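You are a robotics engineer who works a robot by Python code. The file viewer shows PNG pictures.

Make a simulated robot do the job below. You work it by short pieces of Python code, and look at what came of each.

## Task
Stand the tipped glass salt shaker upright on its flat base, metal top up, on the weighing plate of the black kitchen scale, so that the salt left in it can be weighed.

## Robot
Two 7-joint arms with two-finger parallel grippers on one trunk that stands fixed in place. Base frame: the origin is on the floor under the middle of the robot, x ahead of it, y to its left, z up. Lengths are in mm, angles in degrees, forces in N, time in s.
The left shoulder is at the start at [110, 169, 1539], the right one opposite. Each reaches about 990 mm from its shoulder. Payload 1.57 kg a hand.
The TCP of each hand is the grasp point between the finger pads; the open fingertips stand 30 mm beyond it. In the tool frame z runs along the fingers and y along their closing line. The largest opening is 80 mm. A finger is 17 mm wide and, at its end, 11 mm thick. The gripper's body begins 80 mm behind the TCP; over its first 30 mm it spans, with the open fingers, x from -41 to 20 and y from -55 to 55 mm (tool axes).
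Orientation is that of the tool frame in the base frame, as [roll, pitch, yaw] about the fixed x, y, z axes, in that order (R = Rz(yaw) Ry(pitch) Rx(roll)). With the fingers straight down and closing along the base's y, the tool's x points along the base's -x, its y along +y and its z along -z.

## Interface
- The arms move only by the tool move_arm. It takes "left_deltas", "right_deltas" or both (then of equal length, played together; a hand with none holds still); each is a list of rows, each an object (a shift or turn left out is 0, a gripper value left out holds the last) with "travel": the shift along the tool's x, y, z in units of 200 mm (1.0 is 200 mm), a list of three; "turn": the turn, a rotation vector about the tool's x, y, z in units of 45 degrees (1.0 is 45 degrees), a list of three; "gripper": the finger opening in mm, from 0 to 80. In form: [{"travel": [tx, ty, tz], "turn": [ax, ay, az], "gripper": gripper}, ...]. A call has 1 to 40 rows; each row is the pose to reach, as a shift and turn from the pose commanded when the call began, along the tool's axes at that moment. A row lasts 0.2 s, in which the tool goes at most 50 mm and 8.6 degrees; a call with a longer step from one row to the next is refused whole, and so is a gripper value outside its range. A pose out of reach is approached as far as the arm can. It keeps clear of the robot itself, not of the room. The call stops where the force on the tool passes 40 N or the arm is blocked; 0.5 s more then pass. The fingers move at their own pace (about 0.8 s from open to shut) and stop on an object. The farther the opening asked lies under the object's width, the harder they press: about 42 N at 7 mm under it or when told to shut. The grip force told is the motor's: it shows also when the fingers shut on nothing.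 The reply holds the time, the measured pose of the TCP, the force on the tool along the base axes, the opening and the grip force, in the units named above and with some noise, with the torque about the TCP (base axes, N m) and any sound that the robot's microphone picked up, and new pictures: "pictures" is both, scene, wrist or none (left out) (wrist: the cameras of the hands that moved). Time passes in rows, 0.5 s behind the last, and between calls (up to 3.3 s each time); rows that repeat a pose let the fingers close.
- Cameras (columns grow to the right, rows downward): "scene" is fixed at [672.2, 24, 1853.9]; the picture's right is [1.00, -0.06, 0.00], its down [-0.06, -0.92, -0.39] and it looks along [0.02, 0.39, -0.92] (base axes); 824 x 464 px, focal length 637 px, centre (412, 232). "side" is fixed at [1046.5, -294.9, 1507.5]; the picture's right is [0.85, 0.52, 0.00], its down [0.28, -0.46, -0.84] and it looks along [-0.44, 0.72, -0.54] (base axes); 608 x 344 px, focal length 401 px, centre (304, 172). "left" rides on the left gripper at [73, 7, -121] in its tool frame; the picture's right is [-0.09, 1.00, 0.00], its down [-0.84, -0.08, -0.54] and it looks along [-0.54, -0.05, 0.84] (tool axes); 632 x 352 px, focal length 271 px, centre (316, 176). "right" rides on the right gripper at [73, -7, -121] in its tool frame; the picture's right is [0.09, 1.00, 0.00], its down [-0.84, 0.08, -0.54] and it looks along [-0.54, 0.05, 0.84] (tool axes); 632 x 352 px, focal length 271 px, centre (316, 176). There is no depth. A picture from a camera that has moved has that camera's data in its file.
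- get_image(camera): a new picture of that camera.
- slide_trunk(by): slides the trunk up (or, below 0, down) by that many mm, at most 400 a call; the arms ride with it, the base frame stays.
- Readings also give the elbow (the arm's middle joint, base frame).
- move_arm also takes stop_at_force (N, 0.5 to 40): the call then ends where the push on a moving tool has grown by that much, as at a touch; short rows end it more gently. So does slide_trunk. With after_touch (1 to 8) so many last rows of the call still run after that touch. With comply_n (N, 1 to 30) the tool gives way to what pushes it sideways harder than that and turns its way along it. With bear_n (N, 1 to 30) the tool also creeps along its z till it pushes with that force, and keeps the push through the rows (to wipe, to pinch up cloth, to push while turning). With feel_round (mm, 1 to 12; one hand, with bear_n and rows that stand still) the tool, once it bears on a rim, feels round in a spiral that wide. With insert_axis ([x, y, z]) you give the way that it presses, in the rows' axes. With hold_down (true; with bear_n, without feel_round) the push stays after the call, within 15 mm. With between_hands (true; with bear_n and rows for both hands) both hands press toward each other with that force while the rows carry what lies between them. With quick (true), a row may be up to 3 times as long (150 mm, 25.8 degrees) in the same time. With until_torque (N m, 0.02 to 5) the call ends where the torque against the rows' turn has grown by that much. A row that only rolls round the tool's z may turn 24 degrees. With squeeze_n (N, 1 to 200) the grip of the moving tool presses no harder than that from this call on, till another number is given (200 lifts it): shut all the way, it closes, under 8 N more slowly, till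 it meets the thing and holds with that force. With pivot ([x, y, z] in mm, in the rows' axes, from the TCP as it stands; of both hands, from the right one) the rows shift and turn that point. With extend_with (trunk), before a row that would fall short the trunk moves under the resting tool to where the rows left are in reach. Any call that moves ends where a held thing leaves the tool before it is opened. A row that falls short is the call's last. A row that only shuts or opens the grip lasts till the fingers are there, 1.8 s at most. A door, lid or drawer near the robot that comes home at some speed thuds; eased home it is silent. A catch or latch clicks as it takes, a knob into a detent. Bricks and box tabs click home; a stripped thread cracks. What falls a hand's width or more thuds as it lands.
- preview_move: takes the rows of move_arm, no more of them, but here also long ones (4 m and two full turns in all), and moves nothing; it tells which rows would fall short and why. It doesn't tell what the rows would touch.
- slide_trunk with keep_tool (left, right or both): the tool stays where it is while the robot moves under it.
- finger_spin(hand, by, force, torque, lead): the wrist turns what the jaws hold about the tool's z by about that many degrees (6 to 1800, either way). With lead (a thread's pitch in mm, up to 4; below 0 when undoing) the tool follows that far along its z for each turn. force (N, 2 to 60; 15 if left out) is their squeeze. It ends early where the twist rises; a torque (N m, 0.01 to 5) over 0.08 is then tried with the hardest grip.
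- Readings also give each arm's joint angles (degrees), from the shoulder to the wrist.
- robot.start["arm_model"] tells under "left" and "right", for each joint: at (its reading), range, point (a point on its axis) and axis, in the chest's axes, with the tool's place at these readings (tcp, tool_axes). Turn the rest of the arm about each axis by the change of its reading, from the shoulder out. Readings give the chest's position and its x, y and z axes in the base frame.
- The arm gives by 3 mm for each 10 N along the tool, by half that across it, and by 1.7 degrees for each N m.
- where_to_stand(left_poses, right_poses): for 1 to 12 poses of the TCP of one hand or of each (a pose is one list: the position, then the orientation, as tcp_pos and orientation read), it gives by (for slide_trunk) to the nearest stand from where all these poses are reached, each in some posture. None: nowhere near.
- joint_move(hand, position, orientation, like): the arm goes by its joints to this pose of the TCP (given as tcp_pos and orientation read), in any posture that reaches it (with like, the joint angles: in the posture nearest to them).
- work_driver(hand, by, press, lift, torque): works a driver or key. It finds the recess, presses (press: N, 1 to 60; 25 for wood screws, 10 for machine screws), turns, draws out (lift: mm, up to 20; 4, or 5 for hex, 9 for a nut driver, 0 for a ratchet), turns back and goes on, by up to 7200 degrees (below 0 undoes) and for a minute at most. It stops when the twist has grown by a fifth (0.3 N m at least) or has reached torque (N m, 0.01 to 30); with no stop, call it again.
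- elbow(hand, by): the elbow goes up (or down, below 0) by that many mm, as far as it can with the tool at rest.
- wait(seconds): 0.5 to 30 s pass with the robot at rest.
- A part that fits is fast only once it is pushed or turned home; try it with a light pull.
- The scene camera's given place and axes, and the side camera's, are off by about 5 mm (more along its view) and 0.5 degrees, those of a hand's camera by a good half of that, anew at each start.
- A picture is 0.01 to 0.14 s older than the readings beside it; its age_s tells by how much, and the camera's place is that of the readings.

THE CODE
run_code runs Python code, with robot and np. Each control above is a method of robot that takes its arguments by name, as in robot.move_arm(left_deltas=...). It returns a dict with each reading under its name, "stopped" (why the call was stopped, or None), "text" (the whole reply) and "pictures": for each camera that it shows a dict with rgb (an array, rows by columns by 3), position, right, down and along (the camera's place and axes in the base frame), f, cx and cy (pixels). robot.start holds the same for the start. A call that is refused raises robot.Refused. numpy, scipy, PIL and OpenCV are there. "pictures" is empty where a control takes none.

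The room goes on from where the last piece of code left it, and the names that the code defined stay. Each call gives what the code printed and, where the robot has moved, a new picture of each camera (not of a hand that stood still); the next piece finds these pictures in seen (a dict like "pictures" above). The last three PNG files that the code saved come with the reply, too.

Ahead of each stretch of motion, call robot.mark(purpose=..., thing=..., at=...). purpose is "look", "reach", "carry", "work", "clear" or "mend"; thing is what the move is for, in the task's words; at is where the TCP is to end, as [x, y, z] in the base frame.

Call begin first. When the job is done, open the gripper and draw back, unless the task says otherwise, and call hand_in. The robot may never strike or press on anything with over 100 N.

Request:
begin()

```text
The code runs in /workdir/runs/start0.
t: 0.0
left_tcp_pos: [510.9, 496.4, 1272.2]
left_orientation: [-179.8, -0.1, 180.0]
left_contact_force: [0.1, 0.1, 0.7]
left_moment: [0.02, -0.03, 0.01]
left_finger_gap: 79.9
left_gripper_force: 0.1
left_joint angles: [-18.8, 37.4, 35.6, 5.8, -23.9, -39.5, -62.8]
left_elbow: [419.0, 324.0, 1491.0]
right_tcp_pos: [715.5, -19.8, 1164.3]
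right_orientation: [-180.0, -0.1, -179.9]
right_contact_force: [0.2, 0.0, 0.4]
right_moment: [0.01, -0.03, 0.0]
right_finger_gap: 80.1
right_gripper_force: 0.0
right_joint angles: [-21.3, 33.4, 5.0, -0.7, -1.8, -32.5, 11.0]
right_elbow: [520.0, -60.2, 1440.9]
trunk travel left (down, up): [-853.0, 37.0]
chest position: [5.1, 0.7, 1452.5]
chest axes: [[1.0, 0.0002, -0.0034], [-0.0002, 1.0, -0.001], [0.0034, 0.001, 1.0]]
at 0 s; pictures: scene, right, left, side
```

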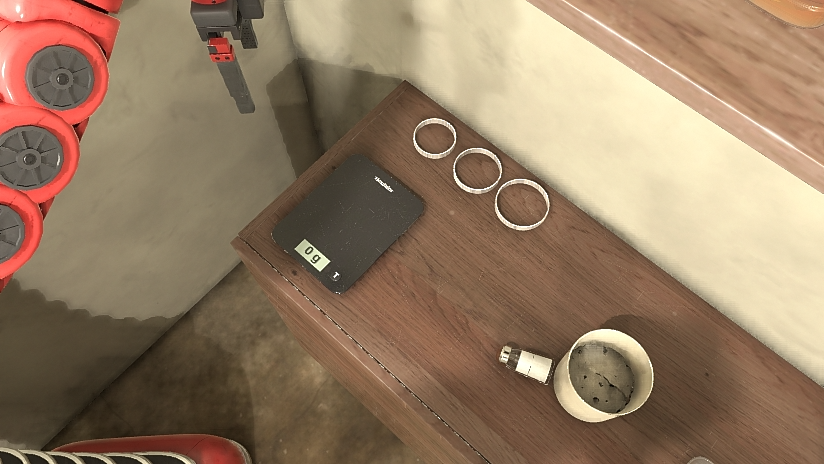

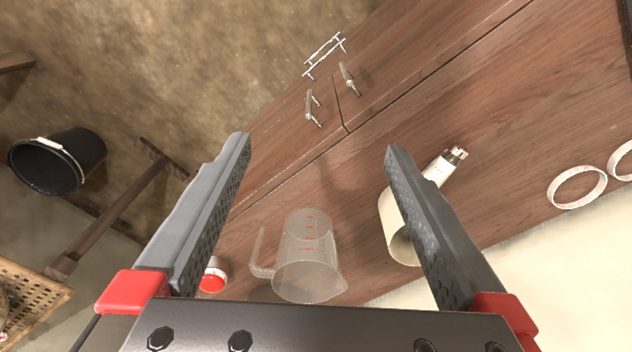

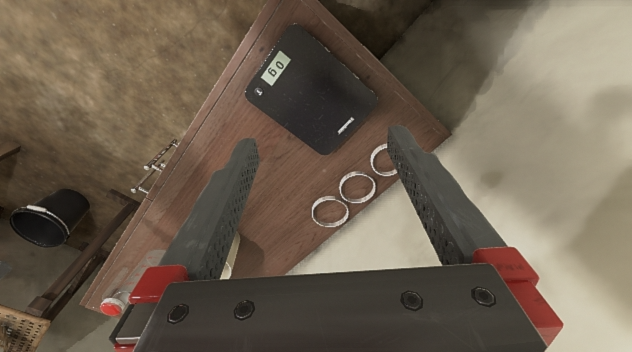

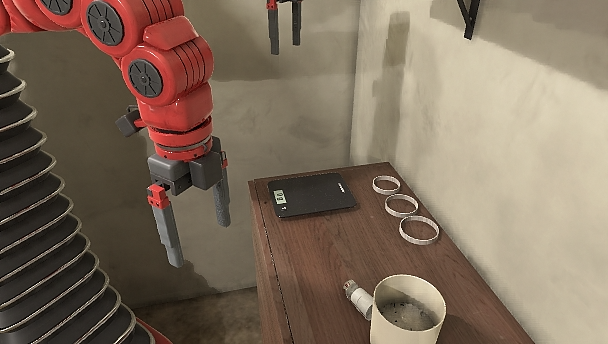

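```python
from PIL import Image
import json
S=robot.start
print({k:v for k,v in S.items() if k not in('pictures','text','arm_model')})
print(S['arm_model'])
P=S['pictures']
for k,p in P.items():
    print(k,{a:b for a,b in p.items() if a!='rgb'})
def crop(p,box,s,name):
    im=Image.fromarray(np.asarray(p['rgb']).astype(np.uint8)).crop(box)
    im=im.resize((im.width*s,im.height*s),Image.BICUBIC); im.save(name)
crop(P['scene'],(480,310,670,440),6,'a.png')
crop(P['side'],(325,255,465,344),8,'b.png')
crop(P['right'],(370,120,500,270),7,'c.png')
```

```text
{'stopped': None, 't': 0.0, 'left_tcp_pos': [510.9, 496.4, 1272.2], 'left_orientation': [-179.8, -0.1, 180.0], 'left_contact_force': [0.1, 0.1, 0.7], 'left_moment': [0.02, -0.03, 0.01], 'left_finger_gap': 79.9, 'left_gripper_force': 0.1, 'left_joint angles': [-18.8, 37.4, 35.6, 5.8, -23.9, -39.5, -62.8], 'left_elbow': [419.0, 324.0, 1491.0], 'right_tcp_pos': [715.5, -19.8, 1164.3], 'right_orientation': [-180.0, -0.1, -179.9], 'right_contact_force': [0.2, 0.0, 0.4], 'right_moment': [0.01, -0.03, 0.0], 'right_finger_gap': 80.1, 'right_gripper_force': 0.0, 'right_joint angles': [-21.3, 33.4, 5.0, -0.7, -1.8, -32.5, 11.0], 'right_elbow': [520.0, -60.2, 1440.9], 'trunk travel left (down, up)': [-853.0, 37.0], 'chest position': [5.1, 0.7, 1452.5], 'chest axes': [[1.0, 0.0002, -0.0034], [-0.0002, 1.0, -0.001], [0.0034, 0.001, 1.0]]}
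{'left': {'at': [-18.84, 37.4, 35.56, 5.8, -23.87, -39.48, -62.81], 'range': [[-141.0, 141.0], [-24.0, 37.0], [-36.0, 36.0], [-17.0, 37.0], [-164.0, 164.0], [-39.0, 39.0], [-172.0, 172.0]], 'point': [[104.8, 167.8, 86.1], [190.9, 138.8, -59.5], [293.1, 139.2, -19.7], [413.8, 324.0, 40.6], [436.8, 369.1, 68.2], [501.4, 494.6, 39.1], [501.7, 494.7, -20.9]], 'axis': [[-0.0034, -0.001, 1.0], [-0.9689, -2.8392, -0.0061], [-0.7212, 0.2421, 1.8497], [2.8941, -2.3578, 1.4371], [-0.3991, -0.7818, -0.4791], [2.6686, -1.3705, 0.0136], [-0.0056, -0.0009, 1.0]], 'slides': [False, False, False, False, False, False, False], 'tcp': [502.6, 494.8, -175.9], 'tool_axes': [[-1.0, -0.0002, -0.0056], [-0.0002, 1.0, 0.0009], [0.0056, 0.0009, -1.0]]}, 'right': {'at': [-21.26, 33.45, 5.05, -0.67, -1.76, -32.48, 11.01], 'range': [[-141.0, 141.0], [-24.0, 37.0], [-36.0, 36.0], [-17.0, 37.0], [-164.0, 164.0], [-39.0, 39.0], [-172.0, 172.0]], 'point': [[104.8, -170.9, 85.8], [184.2, -140.0, -69.6], [291.4, -103.8, -48.5], [514.4, -60.3, -11.0], [570.4, -49.4, -3.2], [705.3, -22.9, -68.5], [705.6, -22.7, -128.5]], 'axis': [[0.0034, 0.001, -1.0], [1.0876, -2.7959, 0.0009], [0.3415, 0.1322, -1.9662], [0.7851, -3.9201, -0.1272], [0.9725, 0.1904, 0.1343], [0.5769, -2.944, -0.0039], [0.0043, 0.0022, -1.0]], 'slides': [False, False, False, False, False, False, False], 'tcp': [706.2, -22.4, -283.5], 'tool_axes': [[-1.0, -0.0014, -0.0043], [-0.0014, 1.0, 0.0022], [0.0043, 0.0022, -1.0]]}}
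scene {'position': array([ 672.2,   24. , 1853.9]), 'right': array([ 0.9982, -0.0605,  0.    ]), 'down': array([-0.0556, -0.9179, -0.3928]), 'along': array([ 0.0238,  0.3921, -0.9196]), 'f': 637.4, 'cx': 412.0, 'cy': 232.0, 'age_s': 0.023}
right {'position': array([ 641.4,  -25.9, 1286.2]), 'right': array([-9.360e-02,  9.956e-01,  4.000e-04]), 'down': array([0.8376, 0.0785, 0.5407]), 'along': array([ 0.5382,  0.051 , -0.8413]), 'f': 271.2, 'cx': 316.0, 'cy': 176.0, 'age_s': 0.027}
left {'position': array([ 437.7,  504.6, 1392.7]), 'right': array([ 0.0919,  0.9958, -0.0018]), 'down': array([ 0.8383, -0.0763,  0.5398]), 'along': array([ 0.5374, -0.0512, -0.8418]), 'f': 271.2, 'cx': 316.0, 'cy': 176.0, 'age_s': 0.053}
side {'position': array([1046.5, -294.9, 1507.5]), 'right': array([0.8517, 0.5241, 0.    ]), 'down': array([ 0.2841, -0.4617, -0.8403]), 'along': array([-0.4404,  0.7157, -0.5421]), 'f': 401.2, 'cx': 304.0, 'cy': 172.0, 'age_s': 0.021}
at 0 s; pictures: a.png, b.png, c.png
```

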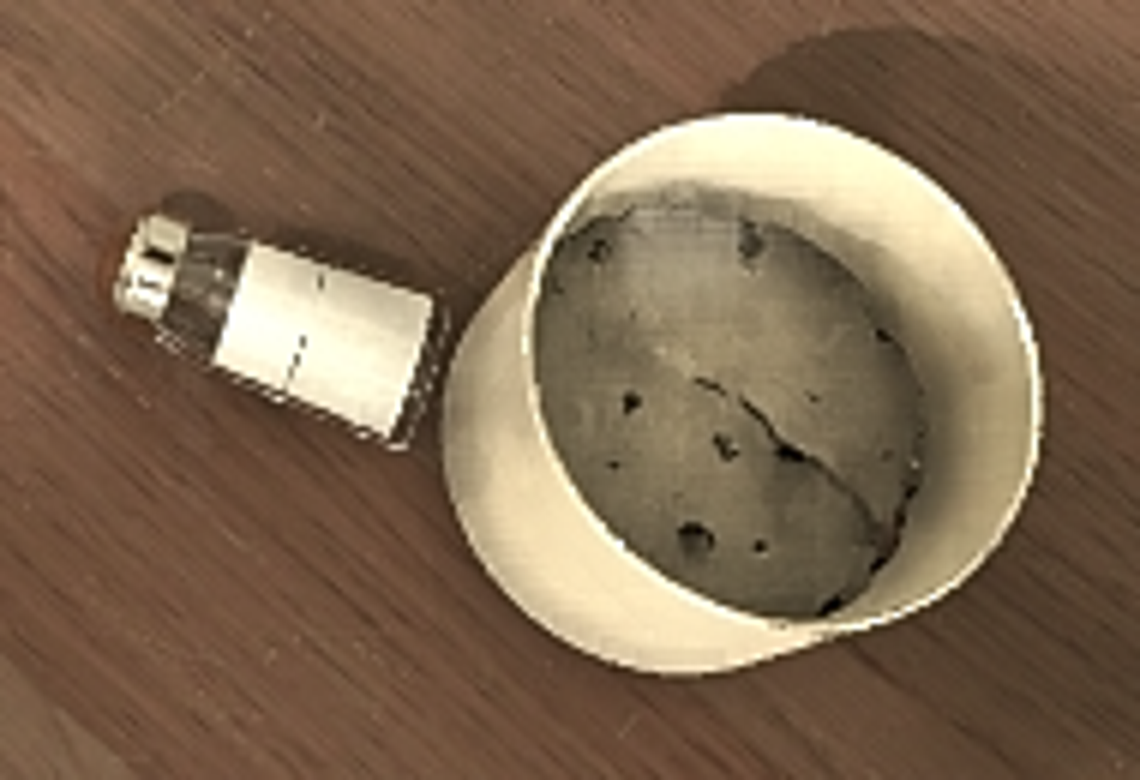

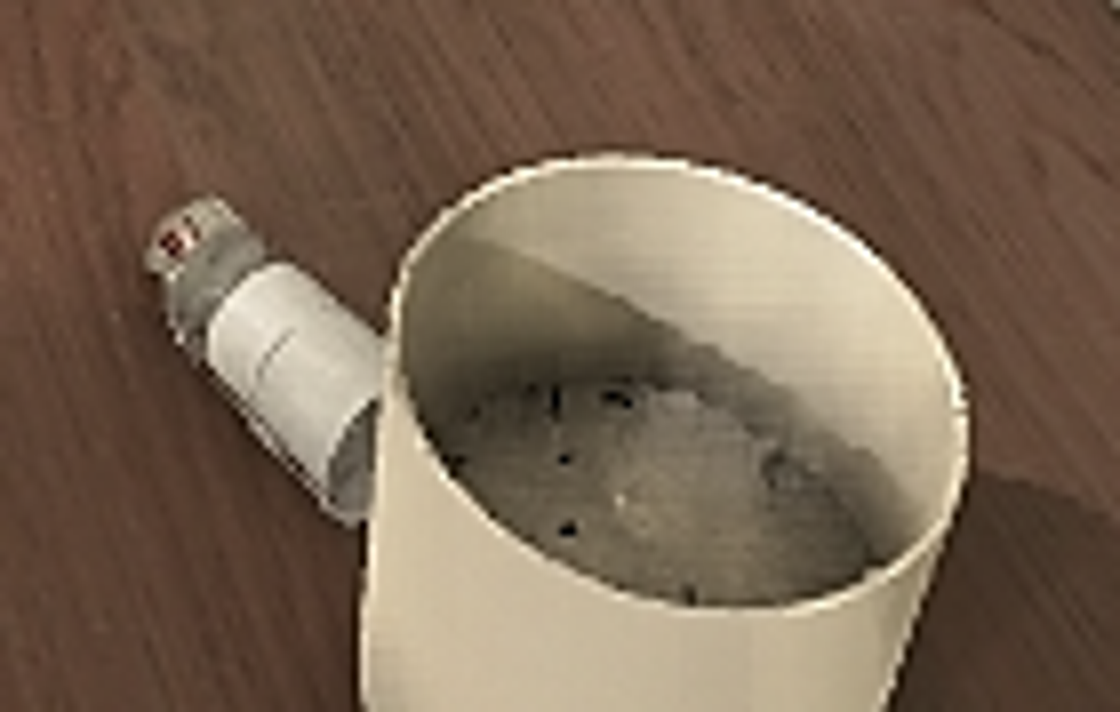

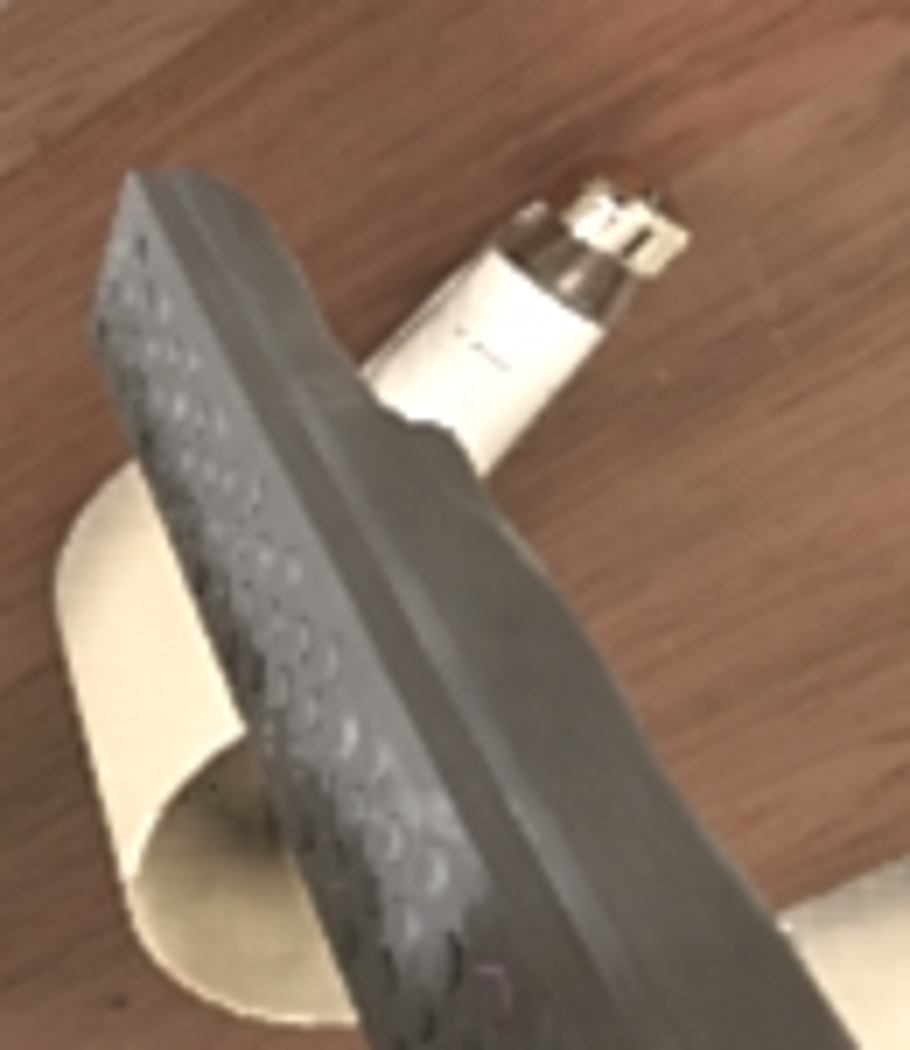

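```python
crop(P['scene'],(220,70,440,310),5,'a.png')
crop(P['side'],(240,150,450,255),6,'b.png')
crop(P['left'],(230,0,460,240),5,'c.png')
```

```text
at 0 s; pictures: a.png, b.png, c.png
```

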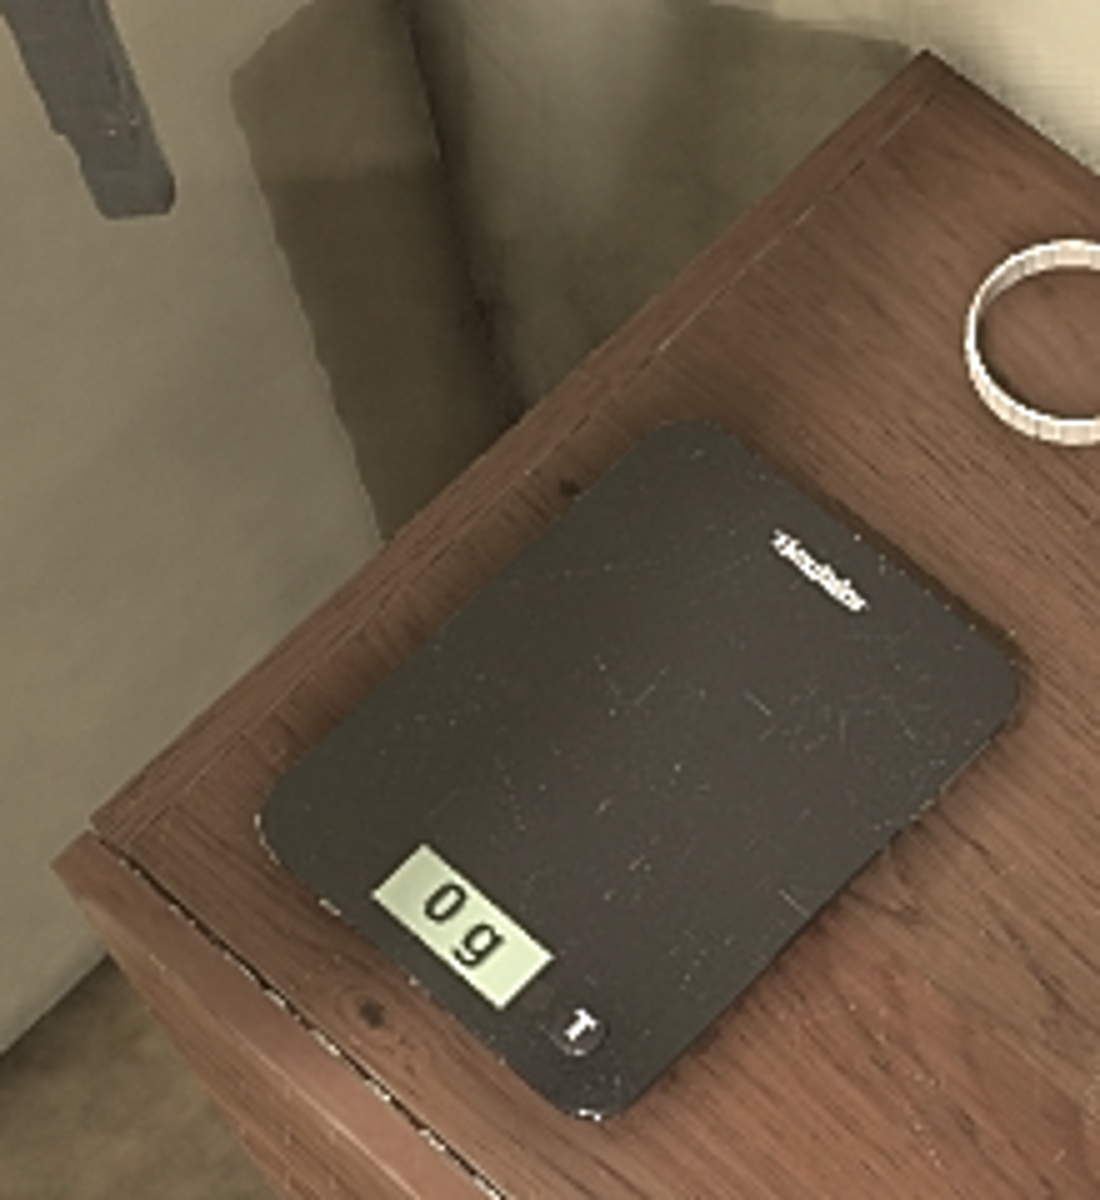

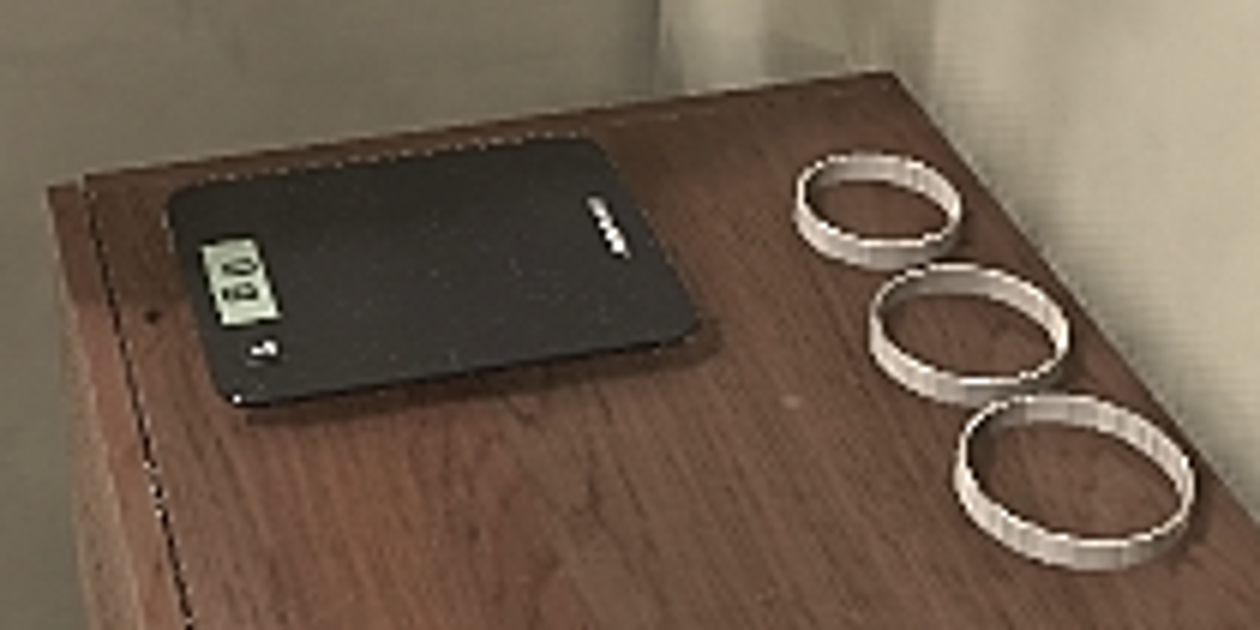

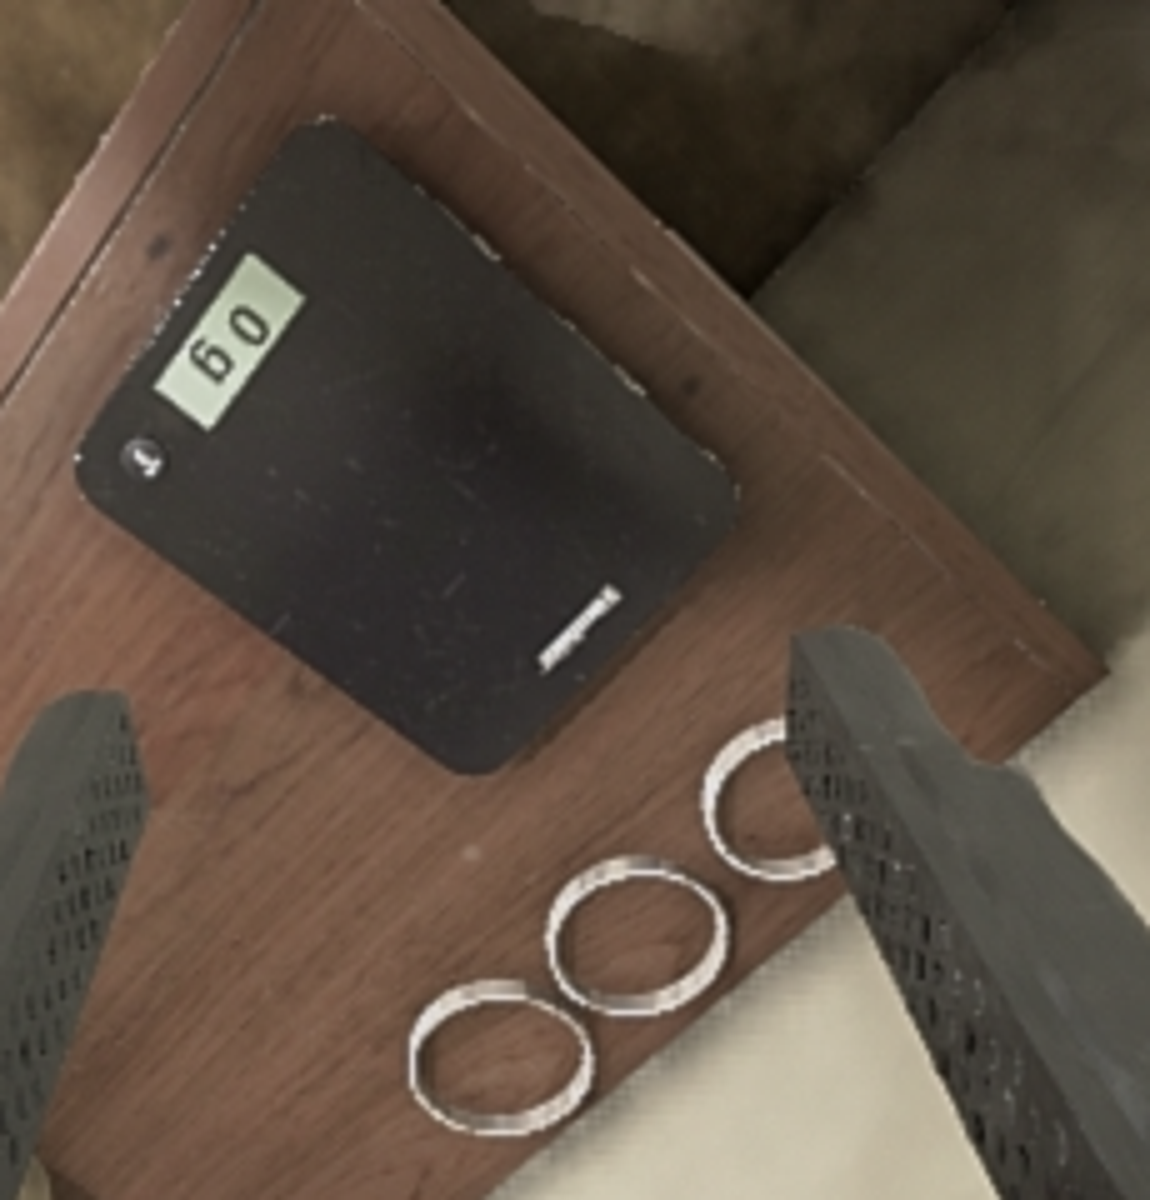

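```python
np.set_printoptions(precision=1,suppress=True)
def ray(p,uv):
    d=p['along']+p['right']*(uv[0]-p['cx'])/p['f']+p['down']*(uv[1]-p['cy'])/p['f']
    return np.array(p['position'],float),d/np.linalg.norm(d)
def proj(p,X):
    d=np.asarray(X,float)-p['position']
    z=d@p['along']
    return np.stack([p['cx']+p['f']*(d@p['right'])/z,p['cy']+p['f']*(d@p['down'])/z],-1)
def tri(obs):
    A=np.zeros((3,3));b=np.zeros(3)
    for p,uv in obs:
        o,d=ray(p,uv);M=np.eye(3)-np.outer(d,d);A+=M;b+=M@o
    X=np.linalg.solve(A,b)
    return X,[proj(p,X)-np.array(uv) for p,uv in obs]
def onz(p,uv,z):
    o,d=ray(p,uv);return o+d*(z-o[2])/d[2]
sc=lambda x,y:(P['scene'],(220+x/5,70+y/5))
si=lambda x,y:(P['side'],(240+x/6,150+y/6))
le=lambda x,y:(P['left'],(230+x/5,y/5))
pts={'dispTL':[sc(422,843),si(254,238),le(306,297)],
'dispTR':[sc(554,956),si(277,318),le(207,431)],
'dispBR':[sc(503,1009),si(222,324),le(154,388)],
'dispBL':[sc(371,893),si(201,243),le(250,252)],
'T':[sc(579,1027),si(264,349),le(146,460)],
'logo':[sc(818,572),si(608,227),le(580,629)],
'knot':[sc(372,1014),si(152,316),le(159,245)],
'knot2':[sc(570,489),le(690,386)],
'corner':[sc(925,48),si(889,70),le(1110,670)],
'spot':[(P['scene'],(451.5,212.5)),si(792,402),le(471,853)]}
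for k,v in pts.items(): print(k,*tri(v))
sc2=lambda x,y:(P['scene'],(480+x/6,310+y/6))
si2=lambda x,y:(P['side'],(325+x/8,255+y/8))
ri2=lambda x,y:(P['right'],(370+x/7,120+y/7))
print('cap',tri([sc2(150,267),si2(196,243),ri2(628,228)]))
print('labeltxt',tri([sc2(298,355),si2(275,352),ri2(482,350)]))
```

```text
dispTL [518.5 448.5 861.6] [array([ 1.4, -1.4]), array([0. , 0.1]), array([-1.3, -1.4])]
dispTR [562.1 404.  862. ] [array([ 1.2, -0.9]), array([ 0.4, -0. ]), array([-1.3, -1.4])]
dispBR [544.7 386.7 862.4] [array([ 0.9, -1.2]), array([0.4, 0.2]), array([-1.5, -1.3])]
dispBL [501.5 430.7 863.1] [array([ 1.3, -1.4]), array([0.1, 0.2]), array([-1.5, -1.5])]
T [570.7 378.9 864.1] [array([ 1.4, -1.6]), array([-0.1,  0.2]), array([-1.3, -1.2])]
logo [655.3 542.7 862.6] [array([ 0.8, -1.5]), array([ 0.5, -0.1]), array([-1.5, -1.3])]
knot [498.7 394.8 843. ] [array([ 1.2, -1.3]), array([0.2, 0.2]), array([-1.4, -1.4])]
knot2 [567.6 591.4 842.9] [array([ 1.1, -1.1]), array([-1. , -1.1])]
corner [704.3 774.3 844.3] [array([ 0.1, -0.7]), array([ 0.4, -0.2]), array([-1.1, -0.7])]
spot [771.4 489.8 844.4] [array([ 1.1, -1.4]), array([ 0.1, -0.1]), array([-1.1, -1. ])]
cap (array([830.7, 230. , 877.8]), [array([ 1.6, -2.1]), array([-0.4, -2. ]), array([-3.6, -1.5])])
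labeltxt (array([864.3, 204. , 883.7]), [array([ 1.5, -1.9]), array([-0.4, -1.8]), array([-3. , -1.4])])
at 0 s; pictures: none, as the robot has not moved
```

```python
for z in (860,865,870):
    print(z)
    for n,o in dict(captip=sc2(122,258),capL=sc2(128,313),capR=sc2(165,212),lab1=sc2(215,362),lab2=sc2(252,241),lab3=sc2(386,438),lab4=sc2(434,296),b1=sc2(402,450),b2=sc2(450,308)).items():
        print(' ',n,onz(*o,z))
    for n,o in dict(captip=si2(180,222),lab1=si2(207,358),lab2=si2(295,265),lab3=si2(325,500),b=si2(365,465)).items():
        print('  side',n,onz(*o,z))
    for n,o in dict(captip=ri2(645,205),lab1=ri2(490,248),lab2=ri2(606,326)).items():
        print('  right',n,onz(*o,z))
from scipy.optimize import least_squares
rimS=[(760,114),(680,124),(600,172),(545,250),(524,350),(545,450),(620,548),(720,610),(820,632),(920,606),(1000,535),(1044,420),(1025,310),(970,220),(870,140)]
rimD=[(620,155),(520,175),(440,225),(398,285),(392,345),(430,440),(520,525),(640,590),(760,612),(860,595),(940,530),(968,430),(940,340),(860,250),(740,182)]
def res(x):
    r=[]
    for q in rimS: r.append(np.linalg.norm(onz(*sc2(*q),x[2])[:2]-x[:2])-x[3])
    for q in rimD: r.append(np.linalg.norm(onz(*si2(*q),x[2])[:2]-x[:2])-x[3])
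    return r
s=least_squares(res,[950,150,980,70]);print(s.x,s.fun)
for q in [(445,400),(460,500),(520,595),(600,655),(690,675),(480,315)]: print(onz(*sc2(*q),844))
```

```text
860
  captip [823.7 233.4 860. ]
  capL [823.6 219.  860. ]
  capR [836.4 244.8 860. ]
  lab1 [844.6 205.  860. ]
  lab2 [858.2 235.8 860. ]
  lab3 [886.  183.1 860. ]
  lab4 [903.7 218.6 860. ]
  b1 [889.7 179.8 860. ]
  b2 [907.4 215.2 860. ]
  side captip [821.  244.7 860. ]
  side lab1 [846.2 208.9 860. ]
  side lab2 [852.5 247.3 860. ]
  side lab3 [888.6 185.9 860. ]
  side b [892.7 200.1 860. ]
  right captip [834.5 250.4 860. ]
  right lab1 [850.1 215.8 860. ]
  right lab2 [869.7 253.8 860. ]
865
  captip [823.  232.4 865. ]
  capL [822.9 218.  865. ]
  capR [835.6 243.7 865. ]
  lab1 [843.8 204.1 865. ]
  lab2 [857.3 234.7 865. ]
  lab3 [885.  182.3 865. ]
  lab4 [902.5 217.6 865. ]
  b1 [888.6 179.  865. ]
  b2 [906.2 214.3 865. ]
  side captip [822.7 240.5 865. ]
  side lab1 [847.8 205.  865. ]
  side lab2 [854.  243.2 865. ]
  side lab3 [889.8 182.1 865. ]
  side b [893.8 196.2 865. ]
  right captip [832.3 247.1 865. ]
  right lab1 [847.6 213.  865. ]
  right lab2 [867.  250.5 865. ]
870
  captip [822.2 231.3 870. ]
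  capL [822.1 217.  870. ]
  capR [834.8 242.6 870. ]
  lab1 [842.9 203.2 870. ]
  lab2 [856.4 233.7 870. ]
  lab3 [883.9 181.5 870. ]
  lab4 [901.4 216.6 870. ]
  b1 [887.5 178.3 870. ]
  b2 [905.  213.3 870. ]
  side captip [824.4 236.4 870. ]
  side lab1 [849.3 201.1 870. ]
  side lab2 [855.5 239.  870. ]
  side lab3 [891.  178.4 870. ]
  side b [895.  192.4 870. ]
  right captip [830.  243.9 870. ]
  right lab1 [845.2 210.1 870. ]
  right lab2 [864.3 247.2 870. ]
[960.7 179.3 959.9  58.9] [-0.5  0.2  0.4  1.1  2.6  3.5  2.4  2.   2.5  1.3  0.   0.1 -1.1 -1.8
 -0.9  0.5 -1.4 -1.9 -1.1 -1.6 -3.2 -4.9 -2.8 -0.3  1.4  1.7  1.6  1.
 -0.4 -0.7]
[906.3 194.5 844. ]
[906.4 168.7 844. ]
[918.2 144.  844. ]
[936.2 128.  844. ]
[958.3 121.8 844. ]
[918.8 216.  844. ]
at 0 s; pictures: none, as the robot has not moved
```

```python
from scipy.spatial.transform import Rotation as Rot, Slerp
def Rof(o): return Rot.from_euler('xyz',o,degrees=True).as_matrix()
def eul(R): return Rot.from_matrix(R).as_euler('xyz',degrees=True)
Z=np.array([0,0,1.])
def toolR(az,tilt,cam_up):
    h=np.array([np.cos(np.radians(az)),np.sin(np.radians(az)),0]);t=np.radians(tilt)
    z=h*np.sin(t)-Z*np.cos(t); y=np.cross(Z,h)
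    if cam_up: y=-y
    return np.stack([np.cross(y,z),y,z],1)
for n,q in dict(e1=(231,243),e2=(470,464),w1=(405,80),w2=(824,388)).items(): print(n,onz(P['scene'],q,843))
for q in [(50,447),(240,262)]: print('floor wall',onz(P['scene'],q,0))
cs=[onz(*sc(*q),862.5) for q in [(688,395),(1045,678),(598,1145),(232,820)]]
print(cs,np.mean(cs,0))
Rg=toolR(-25.5,45,False); pg=np.array([853,218,875.])
pre=pg-Rg[:,2]*90
for az in (20,40,60,80,100):
    Rp=toolR(az,45,True); pp=np.array([595,482,912.])-np.array([np.cos(np.radians(az)),np.sin(np.radians(az)),0])*11
    poses=[list(pre)+list(eul(Rg)),list(pg)+list(eul(Rg)),list(pp)+list(eul(Rp))]
    poses=[[float(v) for v in p] for p in poses]
    print(az,np.degrees(Rot.from_matrix(Rg.T@Rp).magnitude()),robot.where_to_stand(left_poses=poses)['text'],'|',robot.where_to_stand(right_poses=poses)['text'])
crop(P['side'],(100,80,260,280),5,'a.png')
crop(P['scene'],(170,0,290,125),7,'b.png')
```

```text
e1 [387.8 453.3 843. ]
e2 [762.   73.9 843. ]
w1 [704.1 772.6 843. ]
w2 [1324.5  151.7  843. ]
floor wall [-317.9  229.9    0. ]
floor wall [181.7 745.8   0. ]
[array([610.4, 614. , 862.5]), array([730.1, 494.3, 862.5]), array([573.7, 336.1, 862.5]), array([452.1, 457.9, 862.5])] [591.6 475.6 862.5]
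20 148.26115215776352 by: -400.0 | by: None
40 135.01943717667862 by: -400.0 | by: None
60 122.63120622068507 by: -400.0 | by: None
80 111.49258496169989 by: -400.0 | by: None
100 102.1017555462432 by: -400.0 | by: None
at 0 s; pictures: scene, side, a.png, b.png
```

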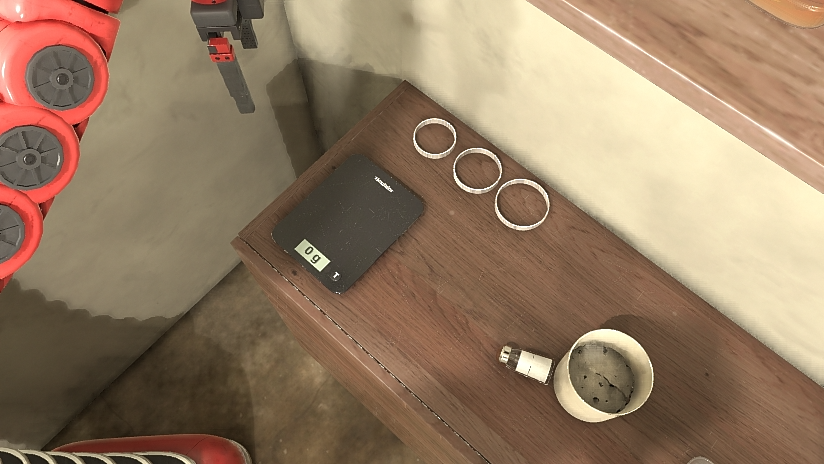

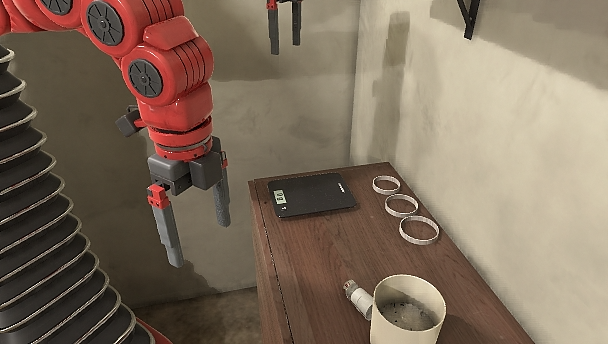

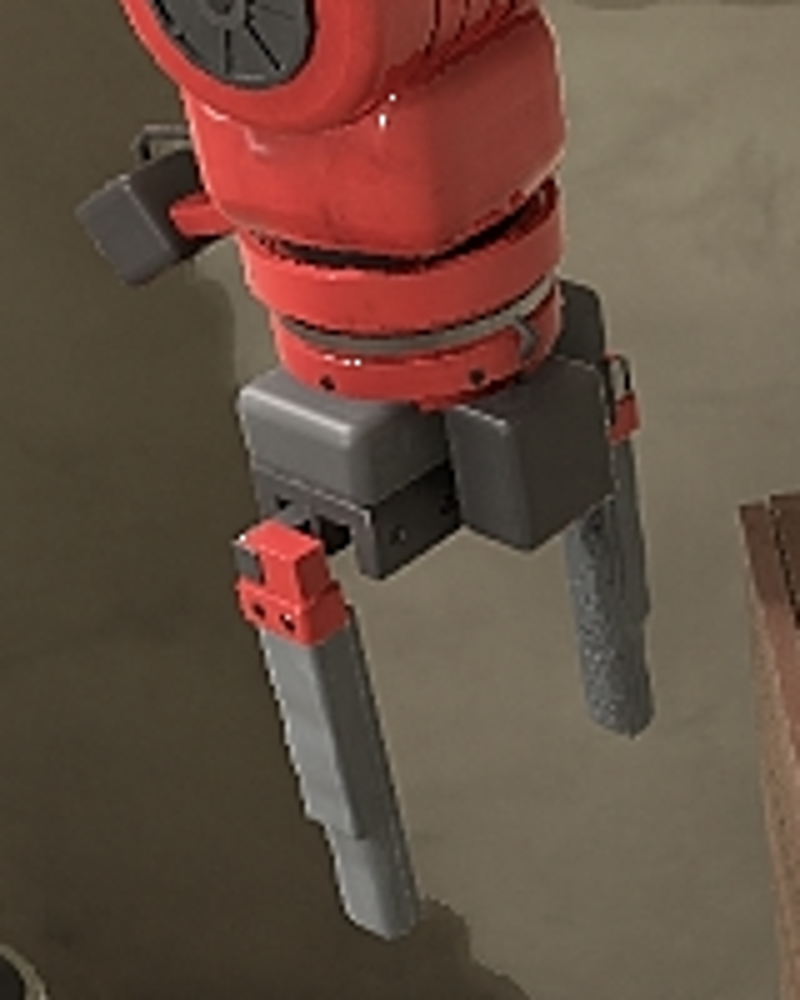

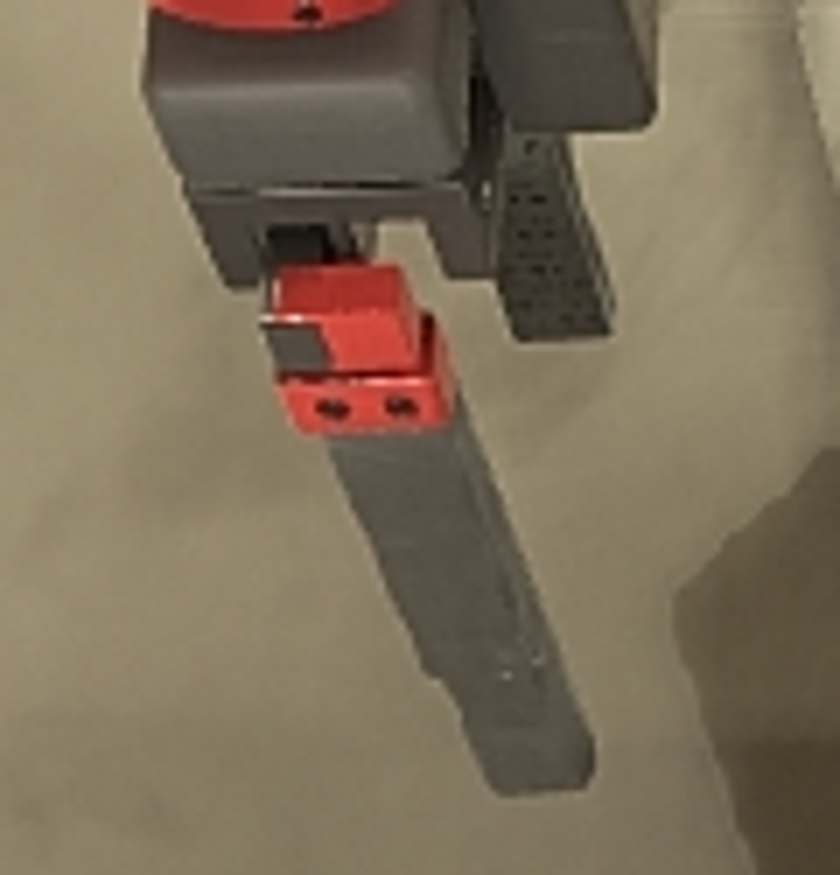

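```python
AM=S['arm_model']['left']
C0=np.array(S['chest position']);CA=np.array(S['chest axes']).T
q0=np.array(AM['at']);rng=np.array(AM['range'])
def fk(q,dz=0):
    R=np.eye(3);t=np.zeros(3);ps=[]
    for i in range(7):
        p=np.array(AM['point'][i]);a=np.array(AM['axis'][i])
        ps.append(R@p+t)
        Ri=Rot.from_rotvec(a*np.radians(q[i]-q0[i])).as_matrix()
        t=t+R@(p-Ri@p);R=R@Ri
    c=C0+Z*dz
    return CA@(R@np.array(AM['tcp'])+t)+c, CA@R@np.array(AM['tool_axes']).T,[CA@p+c for p in ps]
def ik(p,R,dz,qi):
    def r(q):
        a,b,_=fk(q,dz)
        return np.r_[a-p,300*Rot.from_matrix(b@R.T).as_rotvec(),0.02*(q-qi)*np.array([1,3,2,4,1,3,1])]
    s=least_squares(r,np.clip(qi,rng[:,0]+.1,rng[:,1]-.1),bounds=(rng[:,0],rng[:,1]))
    return s.x,np.linalg.norm(s.fun[:6])
print(fk(q0))
for tilt in (35,40,45,50):
  Rg=toolR(-25.5,tilt,False)
  print(tilt,robot.where_to_stand(left_poses=[[float(v) for v in list(pg)+list(eul(Rg))]])['text'])
  for dz in (-200,-250,-300,-350,-400):
    q,e=ik(pg,Rg,dz,q0);print(tilt,dz,q,round(e,1),fk(q,dz)[2][3])
for q in [(343,63),(352,85),(360,94),(309,92),(309,115),(321,126),(349,133),(333,76)]:
    o,d=ray(P['right'],q)
    print(q,[o+d*(c-o[0]-o[1])/(d[0]+d[1]) for c in (838,795)])
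crop(P['right'],(230,10,430,160),5,'a.png')
```

```text
(array([ 507. ,  495.4, 1274.4]), array([[-1., -0.,  0.],
       [-0.,  1., -0.],
       [-0., -0., -1.]]), [array([ 110.2,  168.6, 1538.1]), array([ 195.8,  139.5, 1392.2]), array([ 298.1,  139.9, 1431.7]), array([ 419. ,  324.8, 1491.4]), array([ 442.1,  370. , 1518.8]), array([ 506.5,  495.4, 1489.4]), array([ 506.6,  495.5, 1429.4])])
35 by: None
35 -200 [  0.4  22.9   6.4   8.2  24.8 -23.6 -37.4] 37.7 [ 515.3  255.1 1106.1]
35 -250 [  0.3  24.7   6.6   8.2  23.9 -25.4 -36.1] 27.8 [ 521.7  255.9 1085.6]
35 -300 [  0.2  26.4   6.7   8.2  23.  -27.3 -34.7] 22.1 [ 525.6  255.9 1066.1]
35 -350 [ -0.   28.2   6.8   8.2  21.9 -29.  -33.3] 20.4 [ 526.7  255.1 1046.7]
35 -400 [ -0.3  30.    6.8   8.3  20.8 -30.6 -31.9] 22.6 [ 525.2  253.6 1026.9]
40 by: -400.0
40 -200 [  1.5  22.4   6.6   8.1  29.5 -22.1 -40.5] 31.1 [ 511.   264.3 1098.7]
40 -250 [  1.4  24.2   6.8   8.1  28.5 -24.  -38.9] 20.1 [ 518.2  265.5 1078.4]
40 -300 [  1.2  26.    7.    8.1  27.3 -25.8 -37.1] 13.3 [ 522.8  265.5 1059.4]
40 -350 [  1.   27.9   7.1   8.1  26.  -27.6 -35.3] 10.7 [ 524.6  264.6 1040.6]
40 -400 [  0.7  29.7   7.2   8.1  24.6 -29.3 -33.5] 12.1 [ 523.6  262.9 1021.5]
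45 by: -500.0
45 -200 [  2.6  21.9   6.8   7.9  35.  -20.6 -44.6] 26.2 [ 505.9  273.7 1090.1]
45 -250 [  2.5  23.7   7.1   7.9  33.7 -22.5 -42.5] 13.8 [ 513.8  275.2 1070. ]
45 -300 [  2.3  25.6   7.3   7.9  32.2 -24.3 -40.3] 5.8 [ 519.3  275.4 1051.4]
45 -350 [  1.8  27.4   7.5   7.9  30.6 -26.2 -38. ] 2.1 [ 522.   274.2 1033.4]
45 -400 [  1.5  29.3   7.6   7.9  28.9 -27.8 -35.7] 2.5 [ 521.8  272.3 1015.1]
50 by: -400.0
50 -200 [  3.7  21.3   7.1   7.6  41.5 -19.1 -49.8] 23.0 [ 499.8  283.1 1080.5]
50 -250 [  3.6  23.1   7.4   7.6  39.8 -20.9 -47.2] 9.2 [ 508.6  285.  1060.3]
50 -300 [  0.2  25.   10.1   7.4  40.1 -22.9 -45.9] 0.1 [ 514.9  281.8 1042.8]
50 -350 [ -8.6  27.1  16.8   6.4  41.9 -24.6 -48. ] 0.0 [ 514.6  268.3 1031.9]
50 -400 [ -9.7  29.2  17.3   6.3  38.1 -26.2 -45.7] 0.0 [ 514.2  263.9 1015.2]
(343, 63) [array([776.,  62., 488.]), array([750. ,  45. , 642.2])]
(352, 85) [array([777. ,  61. , 719.5]), array([750.8,  44.2, 829. ])]
(360, 94) [array([772.3,  65.7, 798.7]), array([747. ,  48. , 892.9])]
(309, 92) [array([863.1, -25.1, 490.7]), array([820.3, -25.3, 644.5])]
(309, 115) [array([859.2, -21.2, 690.8]), array([817.1, -22.1, 805.9])]
(321, 126) [array([836.,   2., 807.]), array([798.4,  -3.4, 899.6])]
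(349, 133) [array([799.7,  38.3, 913.7]), array([769.1,  25.9, 985.7])]
(333, 76) [array([802.9,  35.1, 534.3]), array([771.7,  23.3, 679.6])]
at 0 s; pictures: scene, side, a.png
```

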